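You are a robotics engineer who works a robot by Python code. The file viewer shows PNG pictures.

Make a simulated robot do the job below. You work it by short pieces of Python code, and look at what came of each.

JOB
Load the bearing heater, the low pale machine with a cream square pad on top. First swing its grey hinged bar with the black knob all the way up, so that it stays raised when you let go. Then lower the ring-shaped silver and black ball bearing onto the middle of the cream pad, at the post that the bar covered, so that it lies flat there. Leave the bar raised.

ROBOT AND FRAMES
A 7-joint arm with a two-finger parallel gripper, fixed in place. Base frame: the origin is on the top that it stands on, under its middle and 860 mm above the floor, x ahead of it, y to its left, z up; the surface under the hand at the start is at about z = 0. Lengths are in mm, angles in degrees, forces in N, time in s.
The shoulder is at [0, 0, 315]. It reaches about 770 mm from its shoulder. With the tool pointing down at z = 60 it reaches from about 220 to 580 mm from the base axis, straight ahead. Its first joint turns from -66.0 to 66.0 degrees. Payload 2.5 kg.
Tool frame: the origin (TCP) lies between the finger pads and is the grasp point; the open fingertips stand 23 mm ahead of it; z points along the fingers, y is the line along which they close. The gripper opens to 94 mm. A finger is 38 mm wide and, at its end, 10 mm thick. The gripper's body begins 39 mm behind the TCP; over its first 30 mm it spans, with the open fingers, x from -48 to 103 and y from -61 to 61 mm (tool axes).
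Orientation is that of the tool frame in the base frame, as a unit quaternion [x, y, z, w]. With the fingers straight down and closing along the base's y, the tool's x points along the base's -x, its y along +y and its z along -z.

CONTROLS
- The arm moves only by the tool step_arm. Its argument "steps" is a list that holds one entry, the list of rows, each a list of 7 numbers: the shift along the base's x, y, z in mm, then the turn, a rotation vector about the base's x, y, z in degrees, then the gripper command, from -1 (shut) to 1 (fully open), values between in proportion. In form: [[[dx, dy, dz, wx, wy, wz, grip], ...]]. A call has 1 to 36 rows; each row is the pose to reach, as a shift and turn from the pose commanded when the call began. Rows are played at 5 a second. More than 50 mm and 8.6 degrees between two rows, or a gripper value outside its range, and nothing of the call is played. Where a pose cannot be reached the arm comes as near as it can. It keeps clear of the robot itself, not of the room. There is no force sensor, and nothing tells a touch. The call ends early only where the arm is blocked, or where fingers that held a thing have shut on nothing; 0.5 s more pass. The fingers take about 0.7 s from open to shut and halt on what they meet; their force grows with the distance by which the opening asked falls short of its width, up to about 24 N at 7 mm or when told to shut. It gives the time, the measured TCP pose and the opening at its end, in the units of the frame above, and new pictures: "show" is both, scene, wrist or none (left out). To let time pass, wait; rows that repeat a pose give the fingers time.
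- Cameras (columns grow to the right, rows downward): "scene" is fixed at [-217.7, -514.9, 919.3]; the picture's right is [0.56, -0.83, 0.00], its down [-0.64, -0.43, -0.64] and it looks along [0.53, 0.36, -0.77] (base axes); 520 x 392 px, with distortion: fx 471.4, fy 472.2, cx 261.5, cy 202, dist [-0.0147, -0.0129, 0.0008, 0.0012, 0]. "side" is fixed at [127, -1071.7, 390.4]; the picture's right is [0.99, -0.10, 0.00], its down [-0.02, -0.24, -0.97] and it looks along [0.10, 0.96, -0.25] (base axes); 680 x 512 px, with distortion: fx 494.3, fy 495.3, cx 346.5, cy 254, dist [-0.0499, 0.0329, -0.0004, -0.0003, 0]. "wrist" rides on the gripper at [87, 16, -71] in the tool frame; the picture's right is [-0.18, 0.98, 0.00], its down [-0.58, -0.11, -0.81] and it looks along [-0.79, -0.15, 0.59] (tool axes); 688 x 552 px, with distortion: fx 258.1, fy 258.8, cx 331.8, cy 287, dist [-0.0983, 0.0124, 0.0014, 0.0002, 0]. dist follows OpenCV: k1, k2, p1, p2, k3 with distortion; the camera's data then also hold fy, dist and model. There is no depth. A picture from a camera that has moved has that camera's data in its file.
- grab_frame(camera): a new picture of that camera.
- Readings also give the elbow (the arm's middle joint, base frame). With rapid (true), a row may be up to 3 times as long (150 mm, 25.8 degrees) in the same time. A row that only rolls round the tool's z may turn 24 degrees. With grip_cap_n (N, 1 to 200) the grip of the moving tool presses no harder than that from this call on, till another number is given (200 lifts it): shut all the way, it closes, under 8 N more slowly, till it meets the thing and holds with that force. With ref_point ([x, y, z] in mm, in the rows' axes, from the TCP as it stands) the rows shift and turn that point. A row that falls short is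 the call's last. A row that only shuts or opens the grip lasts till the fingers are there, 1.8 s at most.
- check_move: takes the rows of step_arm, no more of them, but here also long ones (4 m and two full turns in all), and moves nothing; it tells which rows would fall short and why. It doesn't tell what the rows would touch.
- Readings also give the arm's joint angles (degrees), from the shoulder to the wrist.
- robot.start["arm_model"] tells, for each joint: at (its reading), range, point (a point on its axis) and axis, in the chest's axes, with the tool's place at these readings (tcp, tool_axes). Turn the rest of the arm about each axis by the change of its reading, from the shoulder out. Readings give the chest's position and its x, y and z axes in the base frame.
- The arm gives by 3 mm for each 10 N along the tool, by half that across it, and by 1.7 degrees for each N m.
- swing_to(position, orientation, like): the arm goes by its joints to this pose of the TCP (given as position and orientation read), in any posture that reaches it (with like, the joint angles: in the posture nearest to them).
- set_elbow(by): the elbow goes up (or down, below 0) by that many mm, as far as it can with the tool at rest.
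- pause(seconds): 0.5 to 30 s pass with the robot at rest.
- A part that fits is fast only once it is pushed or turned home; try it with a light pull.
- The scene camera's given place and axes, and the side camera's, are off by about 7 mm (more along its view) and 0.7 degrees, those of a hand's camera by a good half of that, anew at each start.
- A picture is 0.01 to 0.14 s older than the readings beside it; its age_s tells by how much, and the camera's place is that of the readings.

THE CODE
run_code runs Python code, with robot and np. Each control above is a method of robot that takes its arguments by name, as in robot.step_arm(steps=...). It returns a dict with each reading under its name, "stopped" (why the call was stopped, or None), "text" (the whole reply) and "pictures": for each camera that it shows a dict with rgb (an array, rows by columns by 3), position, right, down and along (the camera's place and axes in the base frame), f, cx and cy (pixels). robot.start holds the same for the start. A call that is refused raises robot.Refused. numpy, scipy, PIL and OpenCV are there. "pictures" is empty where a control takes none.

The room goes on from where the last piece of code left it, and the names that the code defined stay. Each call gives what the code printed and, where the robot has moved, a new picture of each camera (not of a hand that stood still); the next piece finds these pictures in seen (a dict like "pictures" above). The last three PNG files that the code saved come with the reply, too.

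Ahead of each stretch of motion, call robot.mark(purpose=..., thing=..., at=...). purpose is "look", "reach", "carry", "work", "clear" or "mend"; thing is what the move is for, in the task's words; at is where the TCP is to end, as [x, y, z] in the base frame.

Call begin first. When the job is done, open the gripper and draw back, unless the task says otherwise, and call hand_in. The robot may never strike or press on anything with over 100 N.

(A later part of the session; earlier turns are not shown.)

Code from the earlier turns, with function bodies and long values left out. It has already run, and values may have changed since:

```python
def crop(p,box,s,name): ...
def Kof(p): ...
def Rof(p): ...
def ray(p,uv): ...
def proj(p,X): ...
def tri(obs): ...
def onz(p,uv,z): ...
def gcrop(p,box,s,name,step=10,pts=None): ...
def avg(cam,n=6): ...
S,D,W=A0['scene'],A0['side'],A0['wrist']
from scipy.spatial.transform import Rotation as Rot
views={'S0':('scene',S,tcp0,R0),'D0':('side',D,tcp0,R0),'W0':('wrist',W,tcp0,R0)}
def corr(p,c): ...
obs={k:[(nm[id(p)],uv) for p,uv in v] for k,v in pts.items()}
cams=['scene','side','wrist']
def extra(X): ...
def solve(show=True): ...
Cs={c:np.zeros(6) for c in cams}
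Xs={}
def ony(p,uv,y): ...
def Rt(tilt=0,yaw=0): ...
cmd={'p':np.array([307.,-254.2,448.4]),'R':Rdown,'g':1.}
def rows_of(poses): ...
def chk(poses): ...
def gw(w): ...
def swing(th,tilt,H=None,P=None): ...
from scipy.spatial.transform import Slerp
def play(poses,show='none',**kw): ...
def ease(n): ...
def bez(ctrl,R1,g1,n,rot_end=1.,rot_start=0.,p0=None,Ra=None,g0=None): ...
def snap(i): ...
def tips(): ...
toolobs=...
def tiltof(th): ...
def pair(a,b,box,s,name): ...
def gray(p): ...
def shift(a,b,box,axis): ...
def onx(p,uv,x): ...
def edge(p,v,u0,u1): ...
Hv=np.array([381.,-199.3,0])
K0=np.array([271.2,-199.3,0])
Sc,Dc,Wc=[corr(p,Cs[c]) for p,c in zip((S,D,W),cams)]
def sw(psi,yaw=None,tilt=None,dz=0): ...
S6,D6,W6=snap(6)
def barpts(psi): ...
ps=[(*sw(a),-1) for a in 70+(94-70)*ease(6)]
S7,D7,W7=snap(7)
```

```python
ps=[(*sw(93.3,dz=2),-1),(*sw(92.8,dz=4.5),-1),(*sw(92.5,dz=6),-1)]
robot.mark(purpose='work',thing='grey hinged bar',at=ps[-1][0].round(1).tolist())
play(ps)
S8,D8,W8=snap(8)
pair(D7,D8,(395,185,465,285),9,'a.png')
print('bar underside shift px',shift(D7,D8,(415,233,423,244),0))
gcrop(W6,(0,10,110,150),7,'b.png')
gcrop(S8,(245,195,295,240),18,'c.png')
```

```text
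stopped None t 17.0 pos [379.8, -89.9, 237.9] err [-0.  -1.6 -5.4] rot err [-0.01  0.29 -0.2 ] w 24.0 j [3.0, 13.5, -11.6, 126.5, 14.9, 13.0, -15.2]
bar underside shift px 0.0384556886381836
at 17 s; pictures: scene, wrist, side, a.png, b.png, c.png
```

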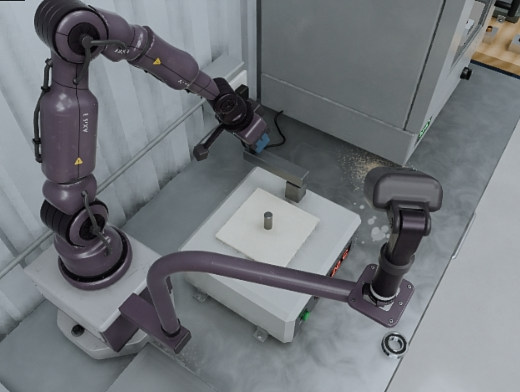

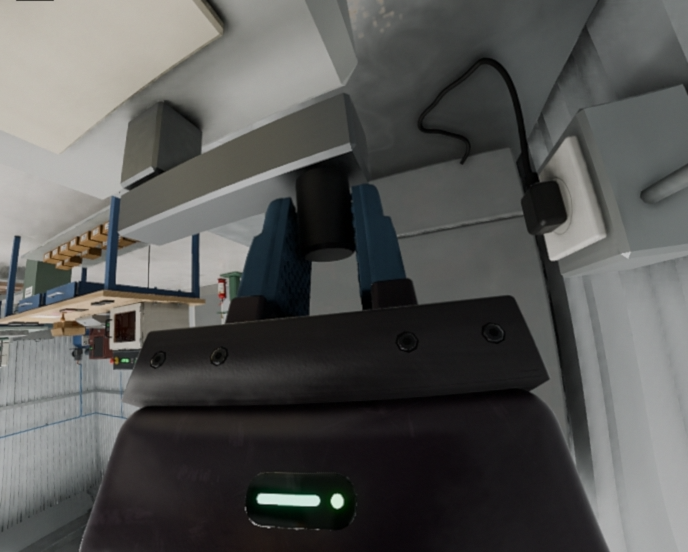

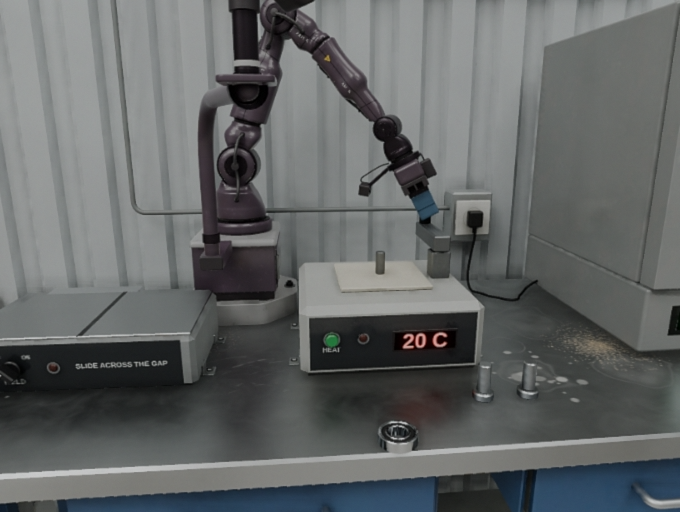

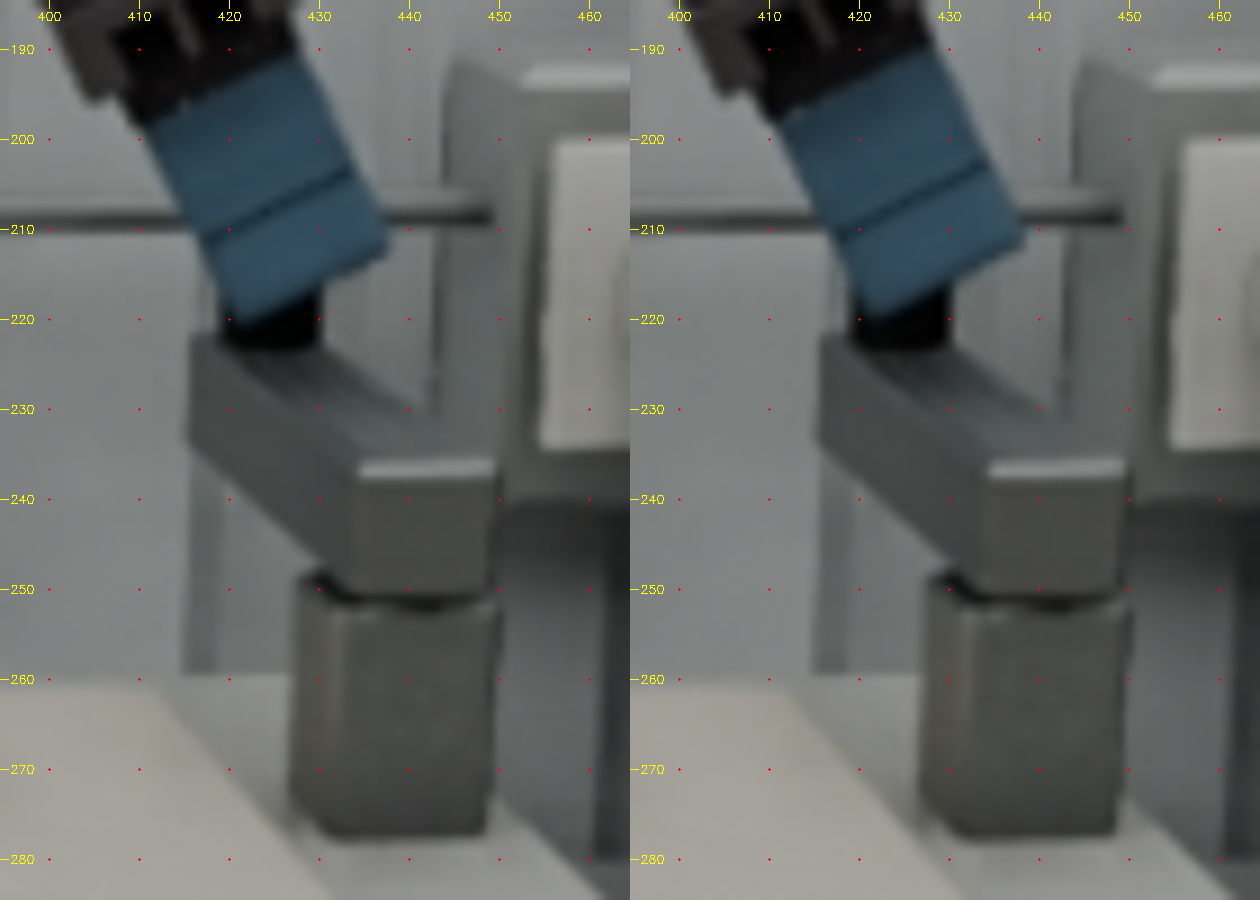

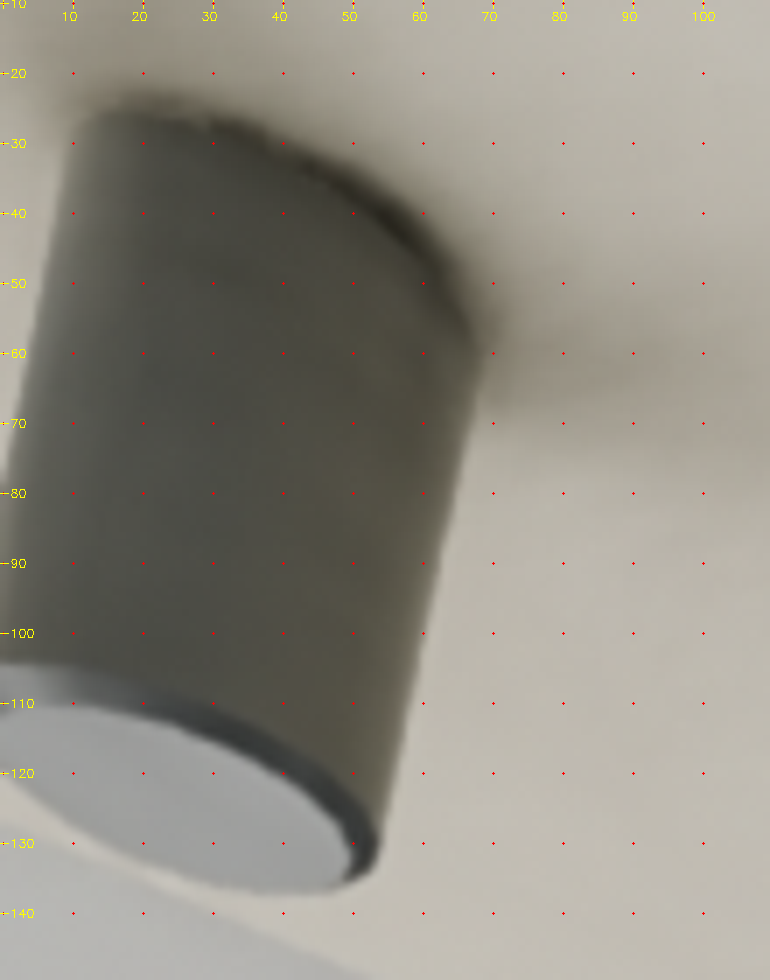

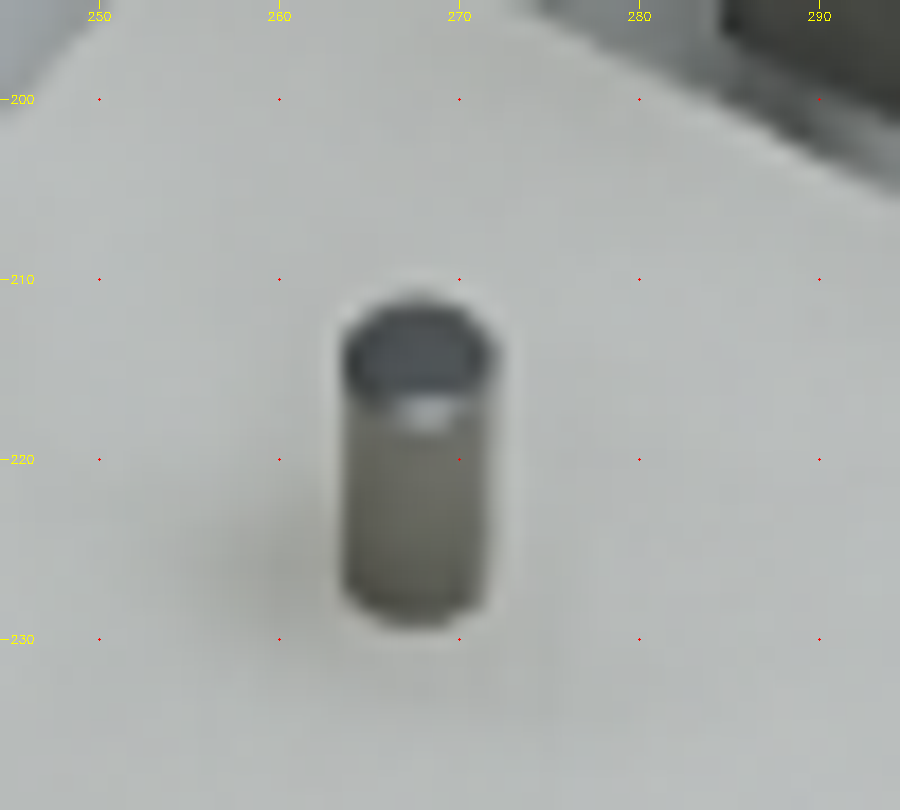

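```python
Rb=Rt(0,-20); B=np.array([244.2,-522.2,0])
p0=cmd['p'].copy();Rc=cmd['R']
ps=[(p0,Rc,gw(50)),(p0+[-1,0,9],Rc,gw(56)),(p0+[-3,-1,27],Rc,gw(66)),(p0+[-7,-8,48],Rc,gw(76))]
from scipy.interpolate import CubicSpline
way=np.array([ps[-1][0],[358,-135,308],[315,-270,275],[270,-420,205],[248,-508,125],B+[0,0,78]])
L=np.r_[0,np.cumsum(np.linalg.norm(np.diff(way,axis=0),axis=1))];cs=CubicSpline(L,way)
v=np.array([30,38,44,46,46,46,46,46,44,40,34,26,17,7.]);s=np.cumsum(v)/v.sum()*L[-1];print(L[-1],v.sum())
sl=Slerp([0,1],Rot.concatenate([Rc,Rb]))
ps2=[(cs(a),sl(min(1,a/L[-1]/.85)),gw(78)) for a in s]
print(np.linalg.norm(np.diff([p[0] for p in ps+ps2],axis=0),axis=1).round(0))
c=chk(ps+ps2)
if 'every row' in c['text']:
    robot.mark(purpose='clear',thing='black knob of the hinged bar',at=p0.round(1).tolist())
    play(ps[:1])
    robot.mark(purpose='reach',thing='ball bearing',at=(B+[0,0,25]).round(1).tolist())
    play(ps[1:]+ps2)
    S9,D9,W9=snap(9)
    def circ(c,r,n=24): a=np.arange(n)*2*np.pi/n; return np.array(c)+np.c_[r*np.cos(a),r*np.sin(a),0*a]
    cp=np.vstack([circ(B+[0,0,15],26),circ(B+[0,0,15],12.5),tips()])
    gcrop(W9,(220,20,440,240),5,'a.png',pts=proj(W9,cp))
    gcrop(D9,(350,350,450,470),9,'b.png',pts=proj(D9,cp))
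```

```text
531.8597852293091 510.0
[ 9. 18. 22. 32. 38. 46. 50. 50. 48. 47. 48. 47. 42. 35. 27. 18.  8.]
every row is in reach
stopped None t 17.5 pos [381.1, -89.1, 243.1] err [ 1.3 -0.8 -0.2] rot err [ 0.07  0.17 -0.06] w 49.8 j [1.8, 13.0, -12.5, 125.9, 13.9, 14.1, -13.9]
stopped None t 21.3 pos [245.0, -523.1, 78.0] err [ 0.8 -0.9  0. ] rot err [ 0.02  0.11 -0.04] w 78.9 j [57.1, 77.8, -23.0, 40.4, 24.8, 65.0, -53.1]
at 21 s; pictures: scene, wrist, side, a.png, b.png
```

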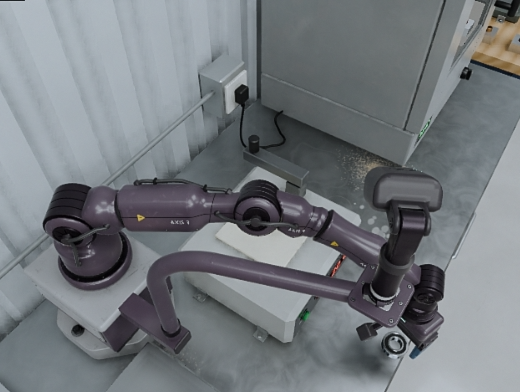

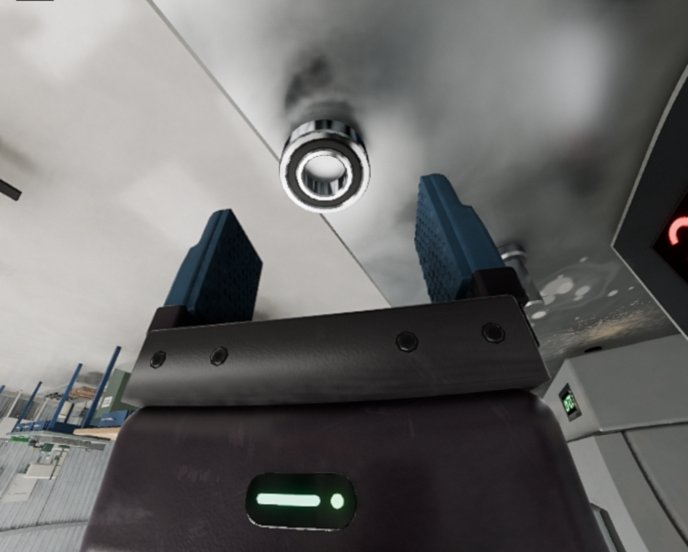

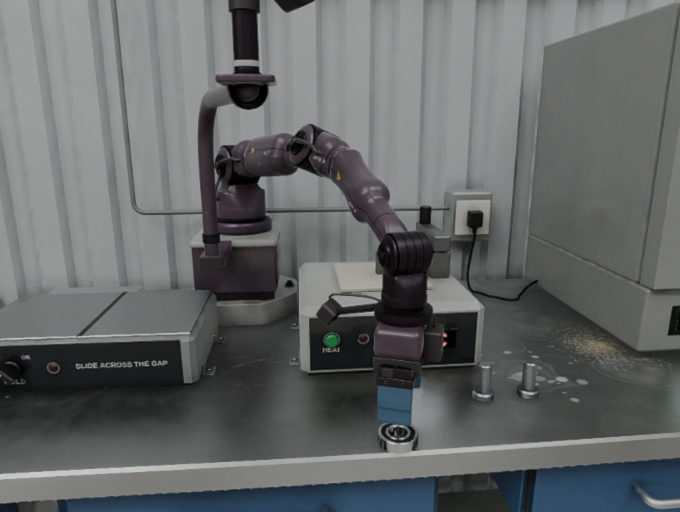

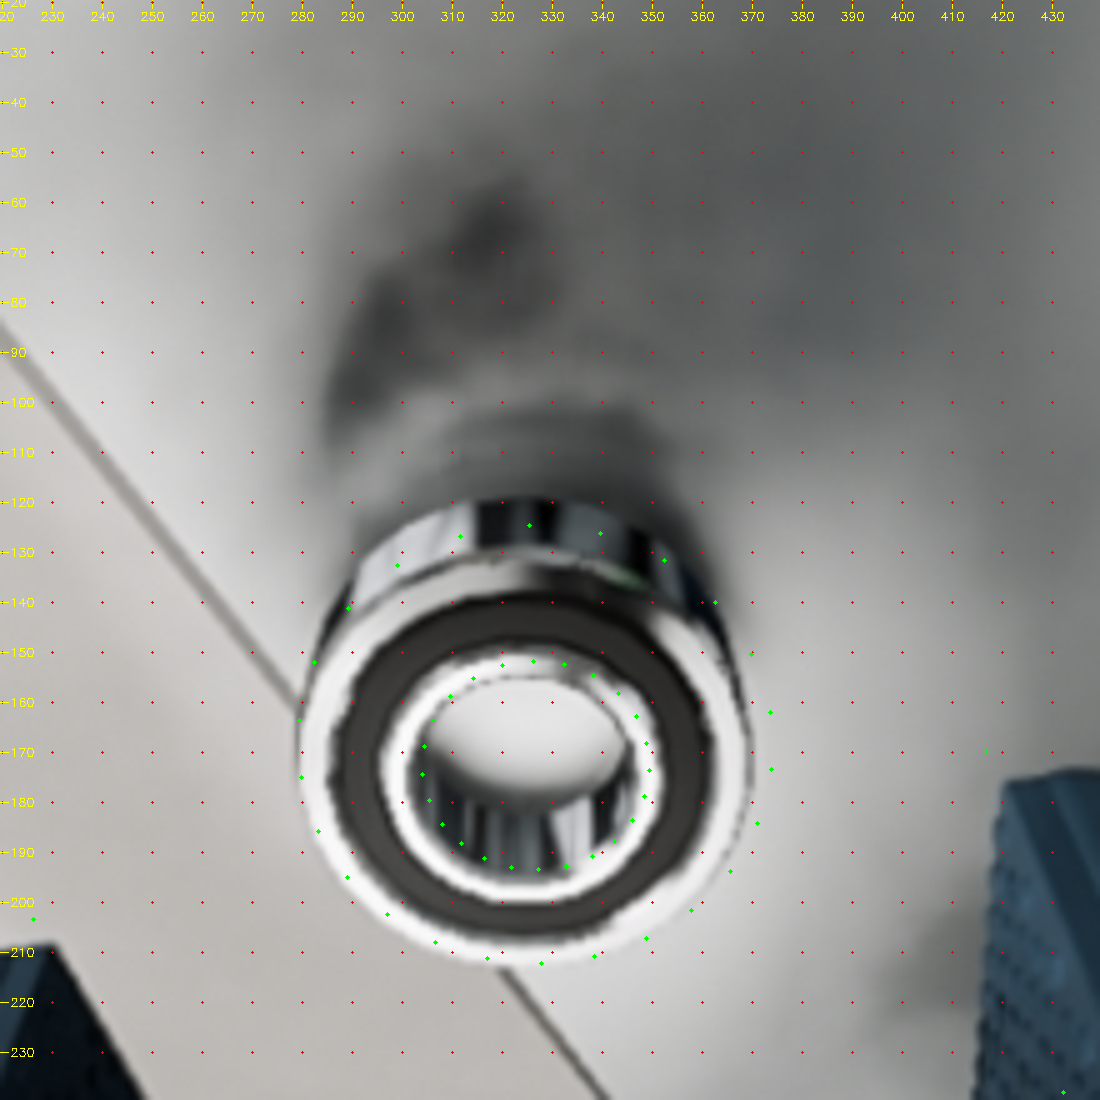

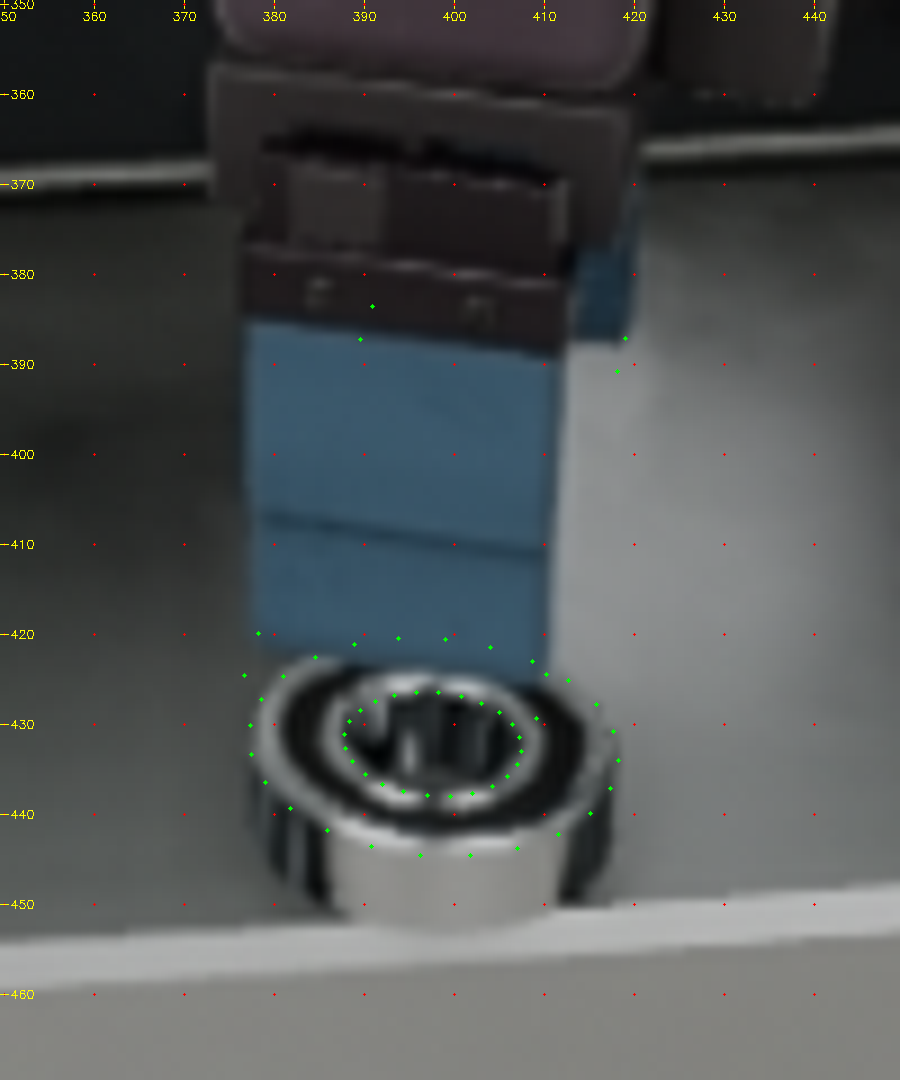

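```python
obs['bearing'].append(('W9',(324,175.6)))
obs['posttop']=[('S8',(267.7,214)),('D8',(379.9,251.7)),('W6',(23.5,124))]
obs['pad_far_+y']+=[('W6',(276.5,94.5))]
obs['pad_far_-y']+=[('W6',(119.5,176.5))]
toolobs+=[('D9',(19,-48,22),(378,421.7),1),('D9',(-19,-48,22),(410.3,426.3),1),('D9',(-19,39.5,22.7),(418.3,388.2),1),
('W9',(18,-39.4,22.7),(230.5,207.7),1.5),('W9',(18,39.4,22.7),(420,175.7),1.5)]
solve()
W9=corr(views['W9'][1],Cs['wrist'])
for z in (10,12,15): print(z,onz(W9,(324,175.6),z),np.linalg.norm(onz(W9,(279,172),z)-onz(W9,(370,172),z)),np.linalg.norm(onz(W9,(301.5,175),z)-onz(W9,(346.5,175),z)))
```

```text
res pad_far_-y W6 [-2.6  1.5]
  res (18, -47, 22.7) W0 [3.8 1.3]
  res (18, 47, 22.7) W0 [0.6 1.8]
  res (-18, -47, 22.7) W0 [ 2.5 -0. ]
  res (18, 28.3, 22.7) W1 [-2.5  0.4]
  res (-19, 39.5, 22.7) D9 [-0.1  1.1]
  res (18, -39.4, 22.7) W9 [-1.4 -1.3]
  res (18, 39.4, 22.7) W9 [-3.4 -2.1]
scene [-9.64  3.29  1.43  0.24 -0.51  0.14]
side [-5.04 -1.46  5.18  0.21 -0.01  0.11]
wrist [ 1.07  3.81  8.71  0.44 -0.23 -0.51]
knobtop [ 271.4 -200.   233.8] [0.7 0.5 0.5]
bar_far_-y [ 400.2 -215.   200. ] [0.9 1.  0.6]
bar_far_+y [ 401.6 -186.4  200. ] [1.2 0.8 0.6]
bar_near_-y [ 252.1 -213.8  200. ] [0.7 0.5 0.5]
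bar_near_+y [ 252.5 -185.4  199.8] [0.7 0.5 0.5]
pad_far_-y [ 351.2 -279.2  127.4] [0.7 0.8 0.6]
pad_far_+y [ 351.9 -121.2  127.7] [0.8 0.6 0.6]
pad_near_+y [ 192.7 -121.2  127.6] [0.9 1.3 0.6]
postbase [ 272.3 -199.6  127.7] [0.8 1.  0.6]
bearing [ 243.8 -524.3   14.8] [0.6 0.5 0.9]
pad_near_-y [ 192.  -279.3  127.5] [0.9 1.5 0.6]
posttop [ 272.4 -199.   169.3] [0.6 0.9 0.6]
10 [ 246.3 -525.9   10. ] 52.05045629002688 25.98249410660949
12 [ 245.3 -525.3   12. ] 51.244511901275835 25.622255950637886
15 [ 243.9 -524.3   15. ] 50.16383159209435 25.039169315294767
at 21 s; pictures: none, as the robot has not moved
```

```python
G=np.array([243.8,-524.2,25.3])
robot.mark(purpose='reach',thing='ball bearing',at=G.tolist())
play(bez([G],Rb,gw(68),6)+[(G,Rb,-1)],grip_cap_n=200)
S10,D10,W10=snap(10)
Bc=np.array([*last['position'][:2],15.])
cp=np.vstack([circ(Bc,26),circ(Bc,12.5),tips()])
gcrop(W10,(220,140,440,340),5,'a.png',pts=proj(W10,cp))
gcrop(D10,(350,370,450,480),9,'b.png',pts=proj(D10,cp))
```

```text
stopped None t 23.8 pos [244.4, -524.8, 25.4] err [ 0.6 -0.6  0.1] rot err [ 0.13  0.09 -0.04] w 49.9 j [58.9, 86.6, -22.1, 32.1, 24.8, 63.9, -51.7]
at 24 s; pictures: scene, wrist, side, a.png, b.png
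```

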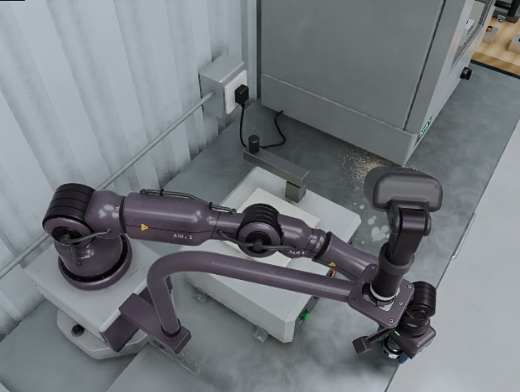

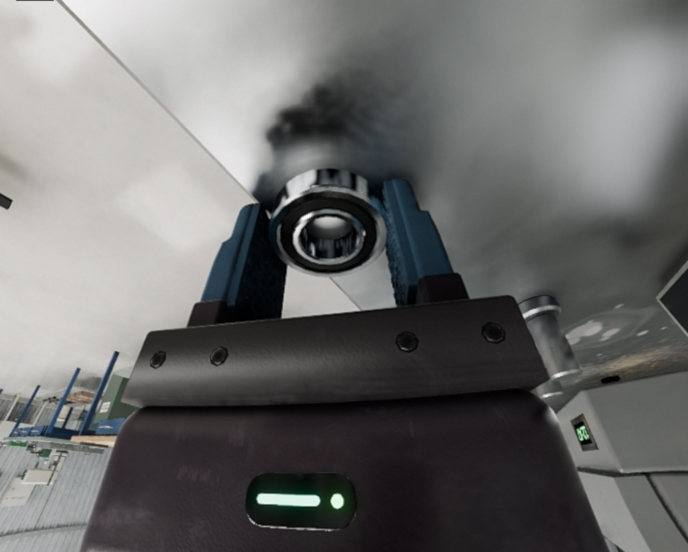

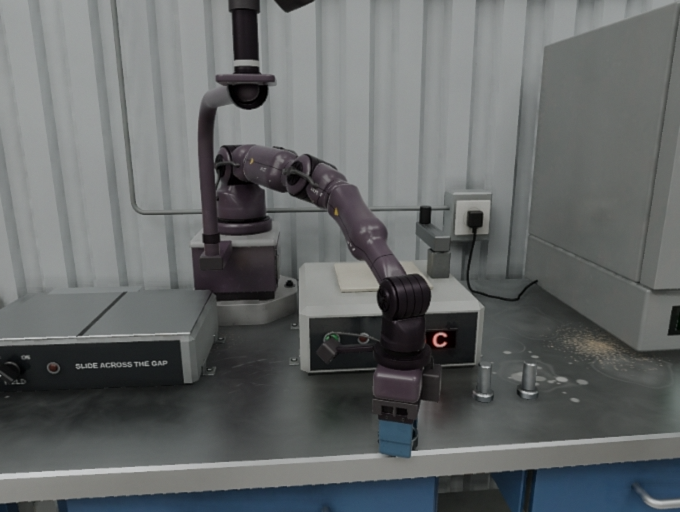

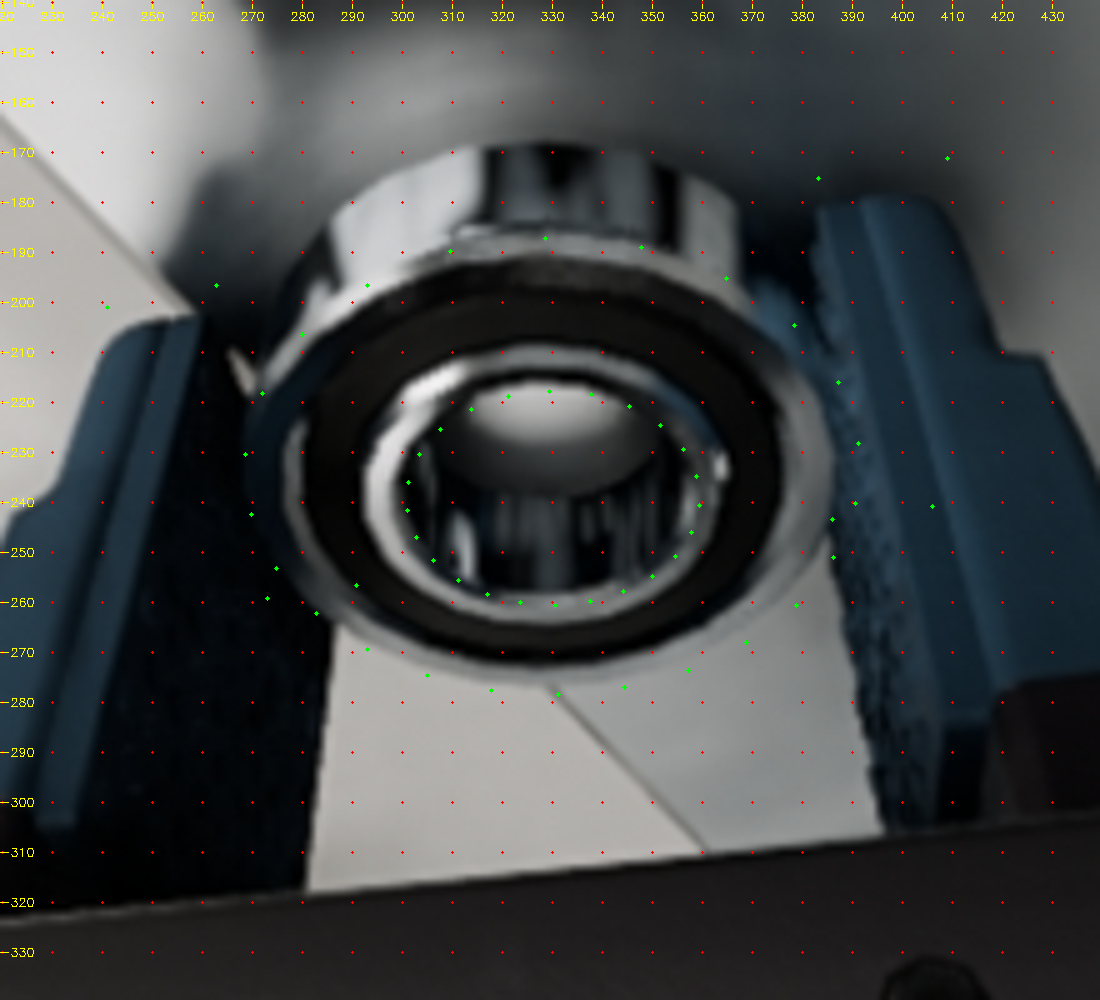

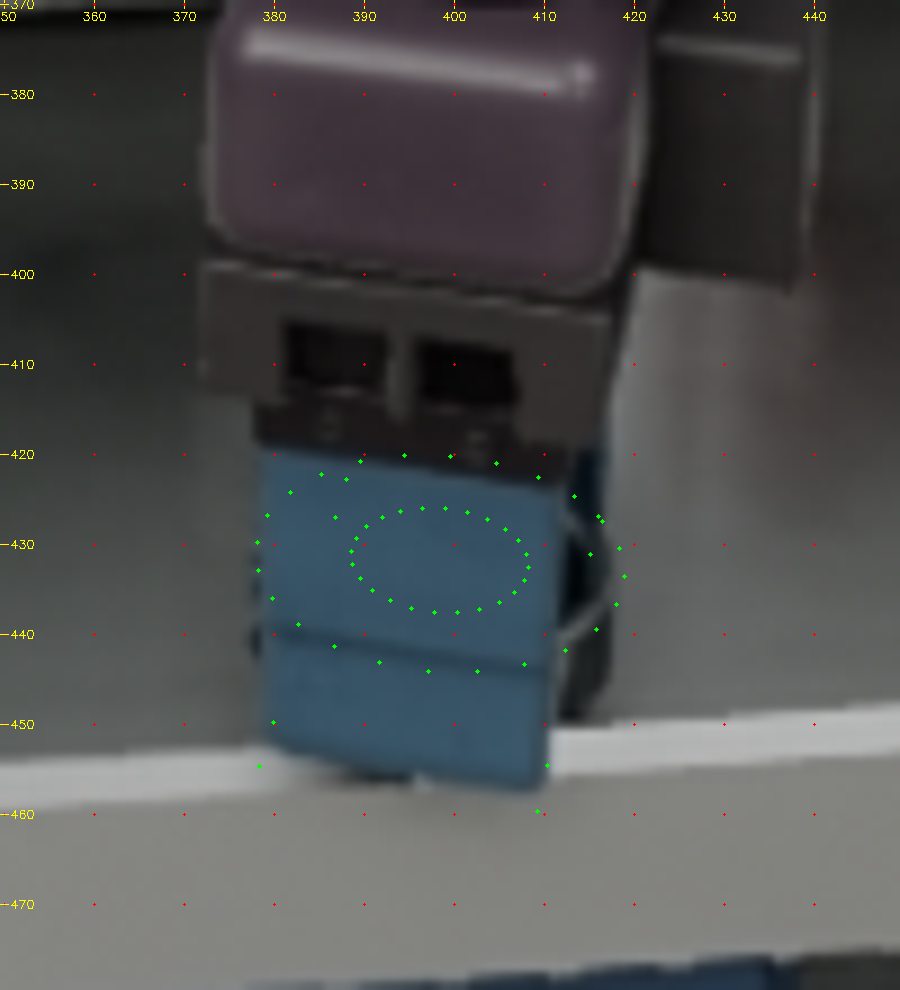

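```python
T=np.array([272.6,-199.3,206.])
ps=bez([G+[0,0,190],np.array([255,-430,250]),T+[-4,-60,40],T],Rb,-1,15)
print(np.array([p[0] for p in ps]).round(0))
c=chk(ps)
if 'every row' in c['text']:
    robot.mark(purpose='carry',thing='ball bearing',at=[272.6,-199.3,154])
    play(ps)
    S11,D11,W11=snap(11)
    Bc=np.array(last['position'])-[0,0,10.6]
    cp=np.vstack([circ(Bc,25.2),circ(Bc,12.5),circ(Xs['posttop'],8.6),circ(Xs['postbase'],8.6)])
    gcrop(W11,(230,80,430,300),5,'a.png',pts=proj(W11,cp))
    gcrop(D11,(345,205,420,285),13,'b.png',pts=proj(D11,cp))
```

```text
[[ 244. -524.   30.]
 [ 244. -524.   45.]
 [ 244. -522.   69.]
 [ 245. -517.  101.]
 [ 246. -505.  139.]
 [ 248. -481.  176.]
 [ 252. -445.  206.]
 [ 256. -401.  224.]
 [ 260. -354.  232.]
 [ 264. -310.  233.]
 [ 267. -271.  230.]
 [ 270. -240.  223.]
 [ 271. -217.  215.]
 [ 272. -204.  209.]
 [ 273. -199.  206.]]
every row is in reach
stopped None t 27.2 pos [273.0, -199.0, 206.1] err [0.4 0.3 0.1] rot err [ 0.13  0.09 -0.15] w 49.9 j [12.9, 21.1, -26.6, 120.7, 14.2, 41.2, -28.6]
at 27 s; pictures: scene, wrist, side, a.png, b.png
```

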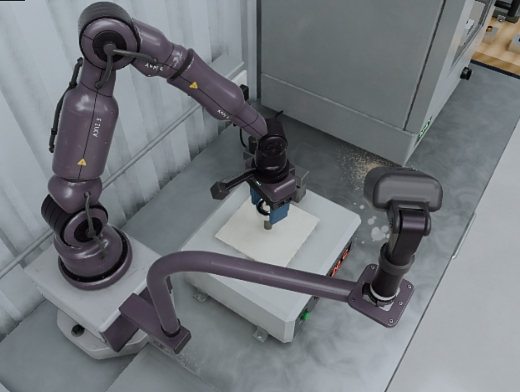

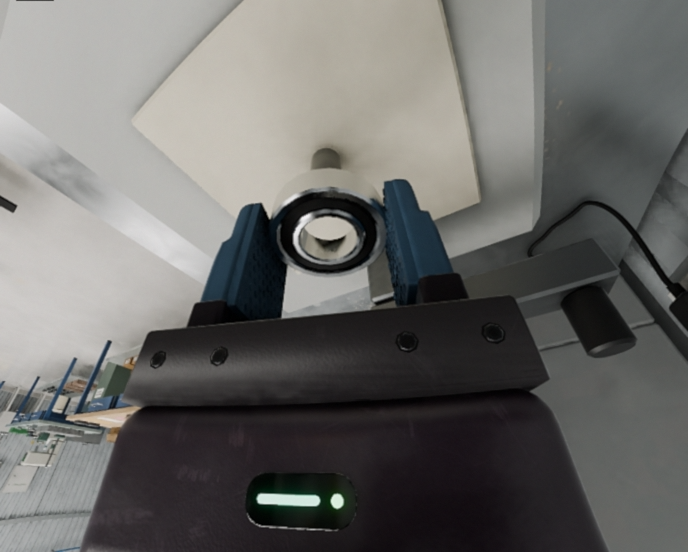

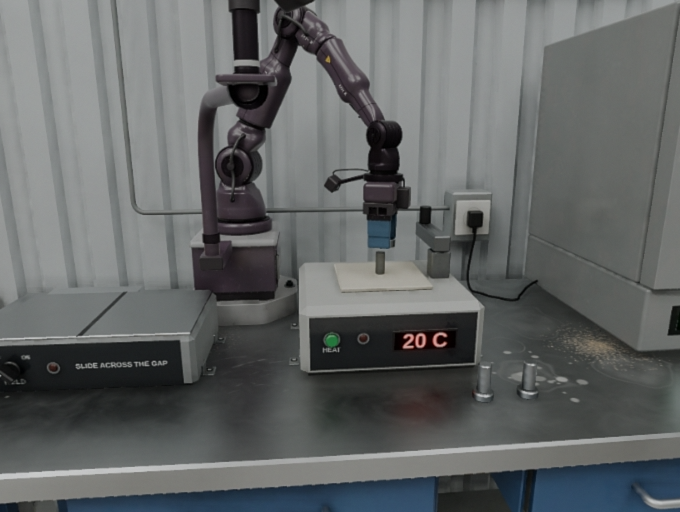

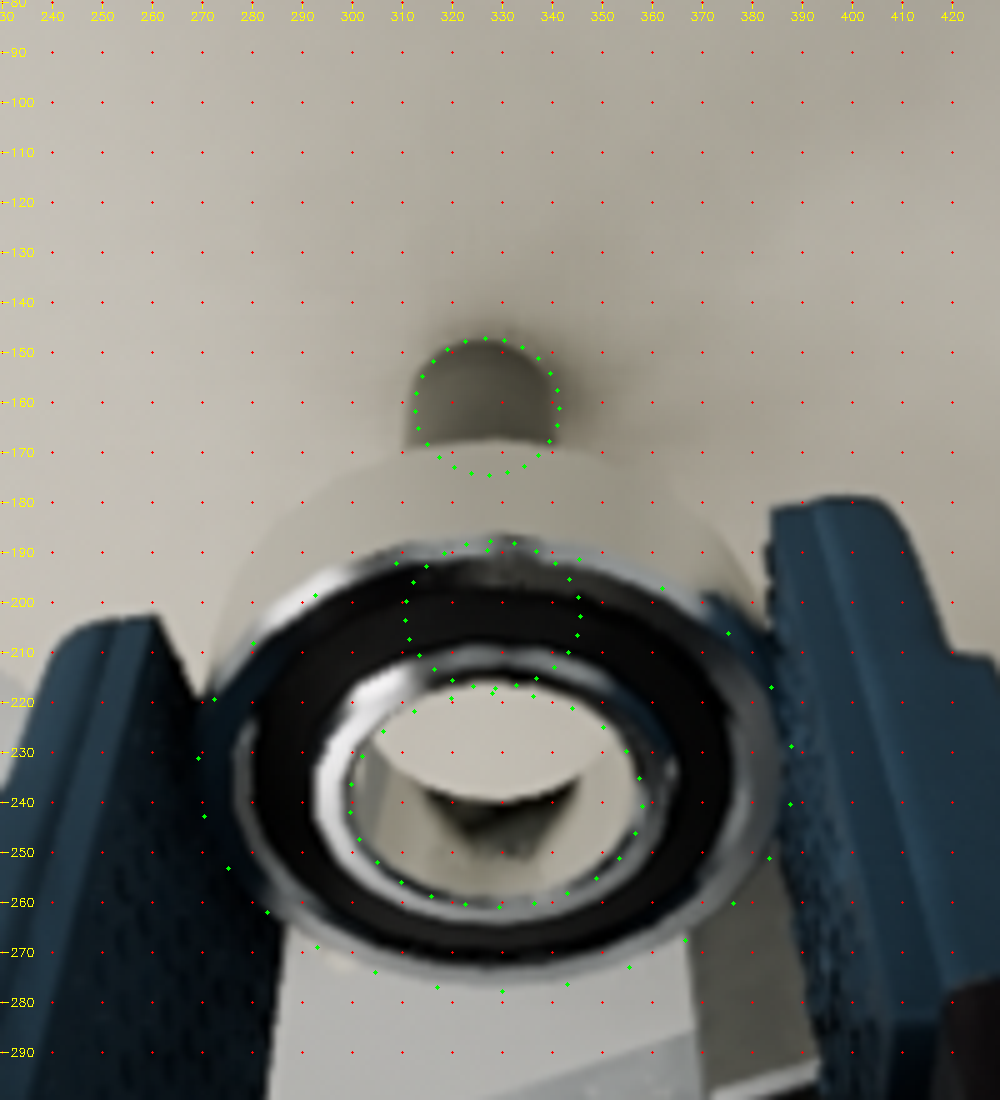

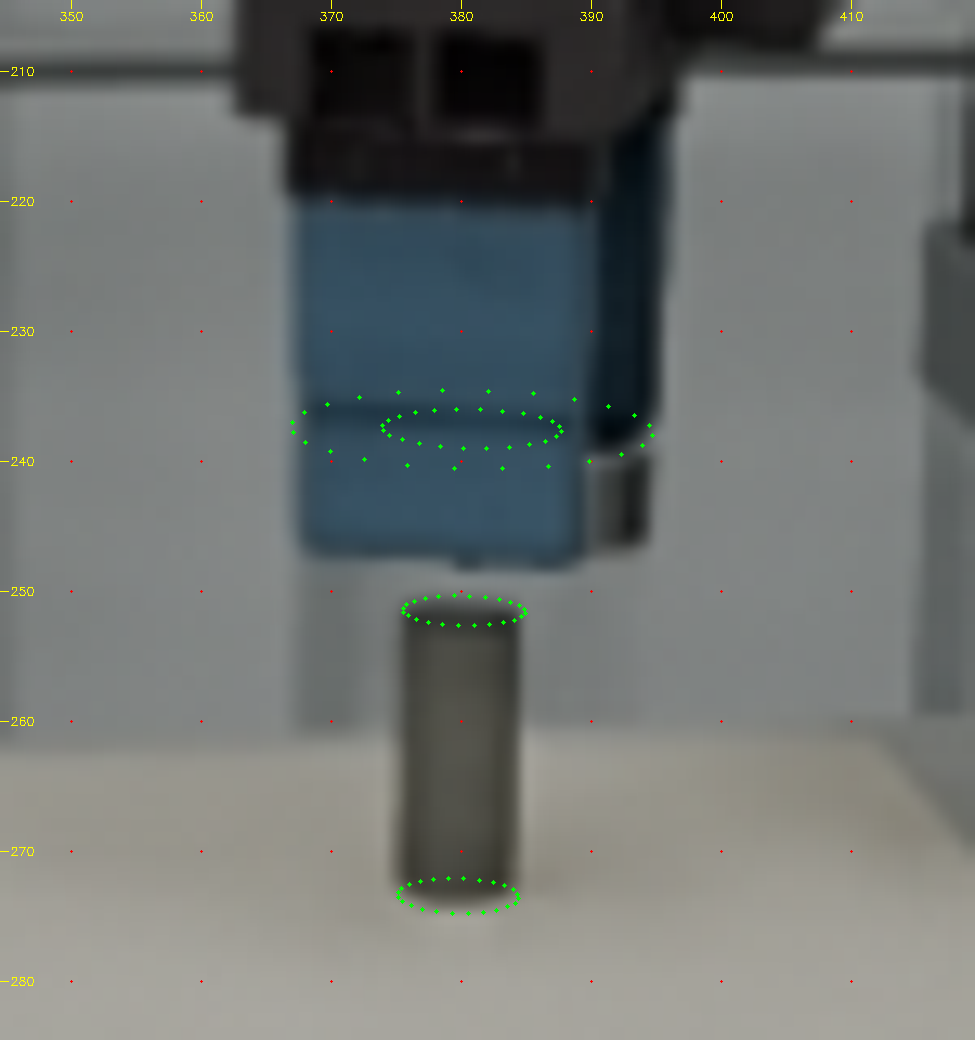

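```python
T2=np.array([272.3,-199.8,153.])
robot.mark(purpose='carry',thing='ball bearing',at=T2.tolist())
play(bez([T2],Rb,-1,9))
S12,D12,W12=snap(12)
pair(W11,W12,(250,150,410,300),4,'a.png')
gcrop(D12,(345,225,420,300),12,'b.png',pts=proj(D12,circ(Xs['postbase'],25.2)))
```

```text
stopped None t 29.3 pos [272.2, -198.9, 153.7] err [-0.1  0.9  0.7] rot err [ 0.13  0.09 -0.04] w 49.9 j [15.3, 29.5, -24.1, 122.0, 21.9, 32.8, -35.3]
at 29 s; pictures: scene, wrist, side, a.png, b.png
```

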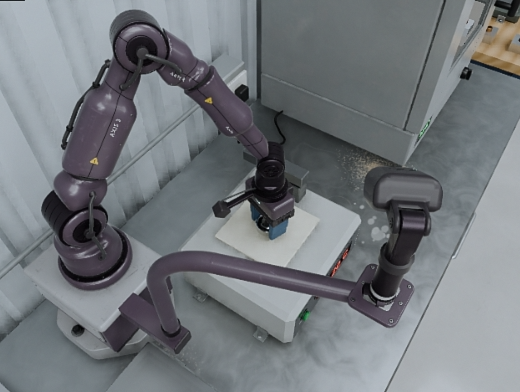

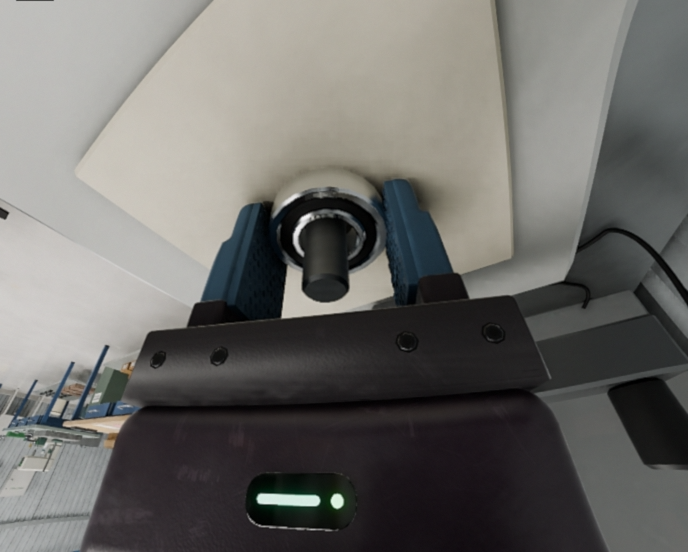

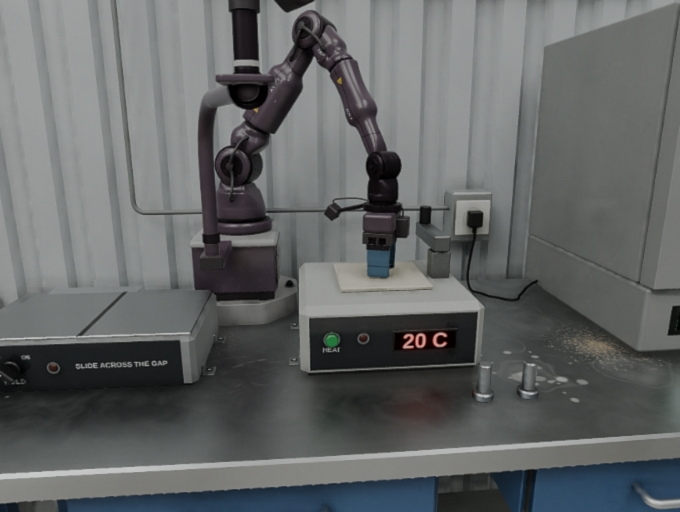

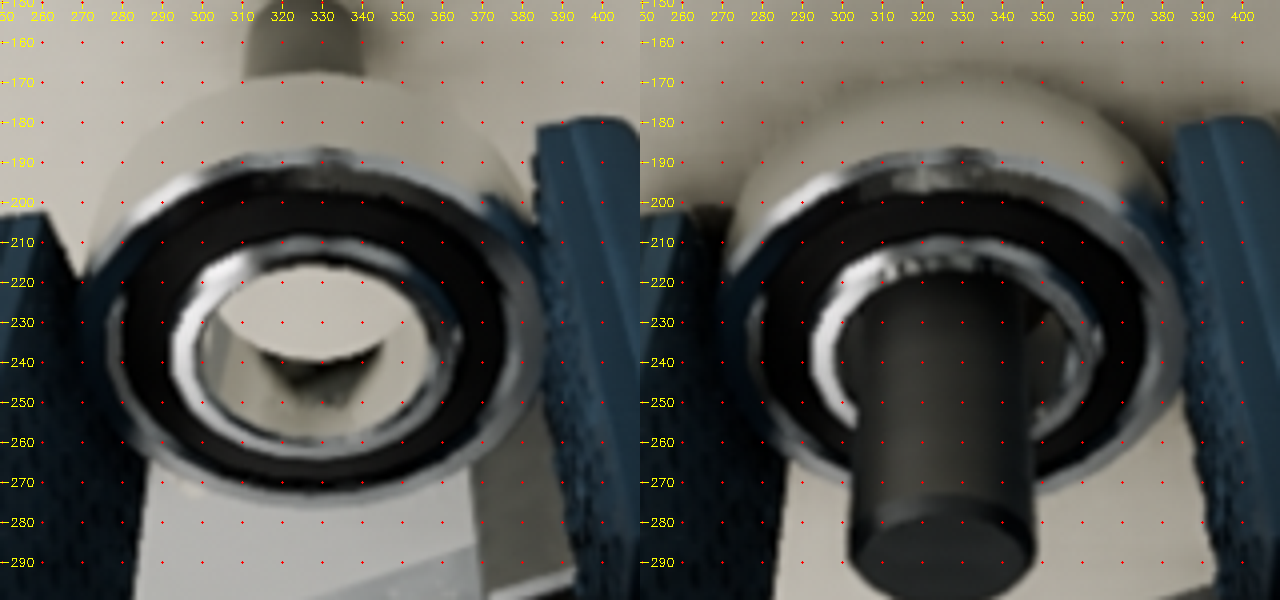

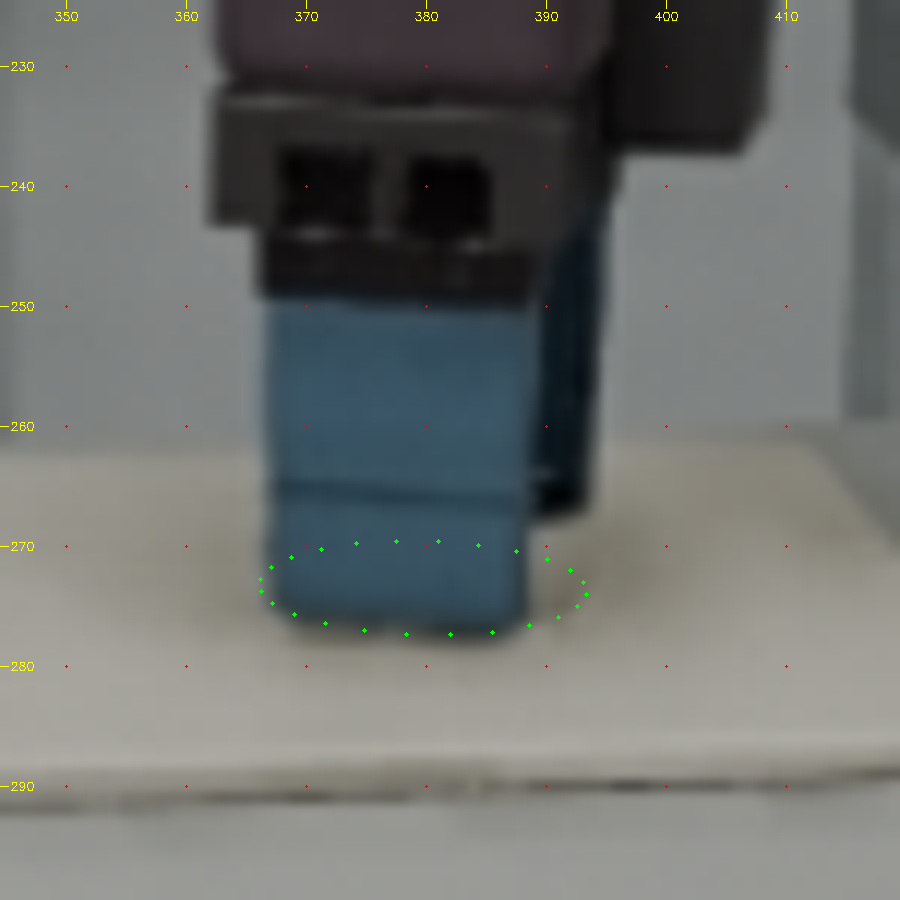

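```python
U=np.array([268,-210,330.])
robot.mark(purpose='clear',thing='ball bearing',at=U.tolist())
play([(T2,Rb,gw(74))]+bez([T2+[0,0,100],U],Rb,1,8,g0=gw(74),rot_end=.6))
S13,D13,W13=snap(13)
gcrop(S13,(205,125,335,275),7,'a.png',pts=proj(S13,barpts(90)))
gcrop(D13,(325,195,465,300),8,'b.png',pts=proj(D13,np.vstack([circ(Xs['postbase']+[0,0,15],25.2),barpts(90)])))
gcrop(W13,(270,40,390,160),8,'c.png')
print('bar shift since stop (px)',shift(D8,D13,(412,224,420,232),1))
```

```text
stopped None t 31.8 pos [268.5, -210.9, 330.0] err [ 0.5 -0.9  0. ] rot err [ 0.11 -0.02 -0.04] w 93.9 j [7.9, 7.4, -32.6, 110.1, 4.6, 63.7, -22.2]
bar shift since stop (px) 0.0235724914315749
at 32 s; pictures: scene, wrist, side, a.png, b.png, c.png
```

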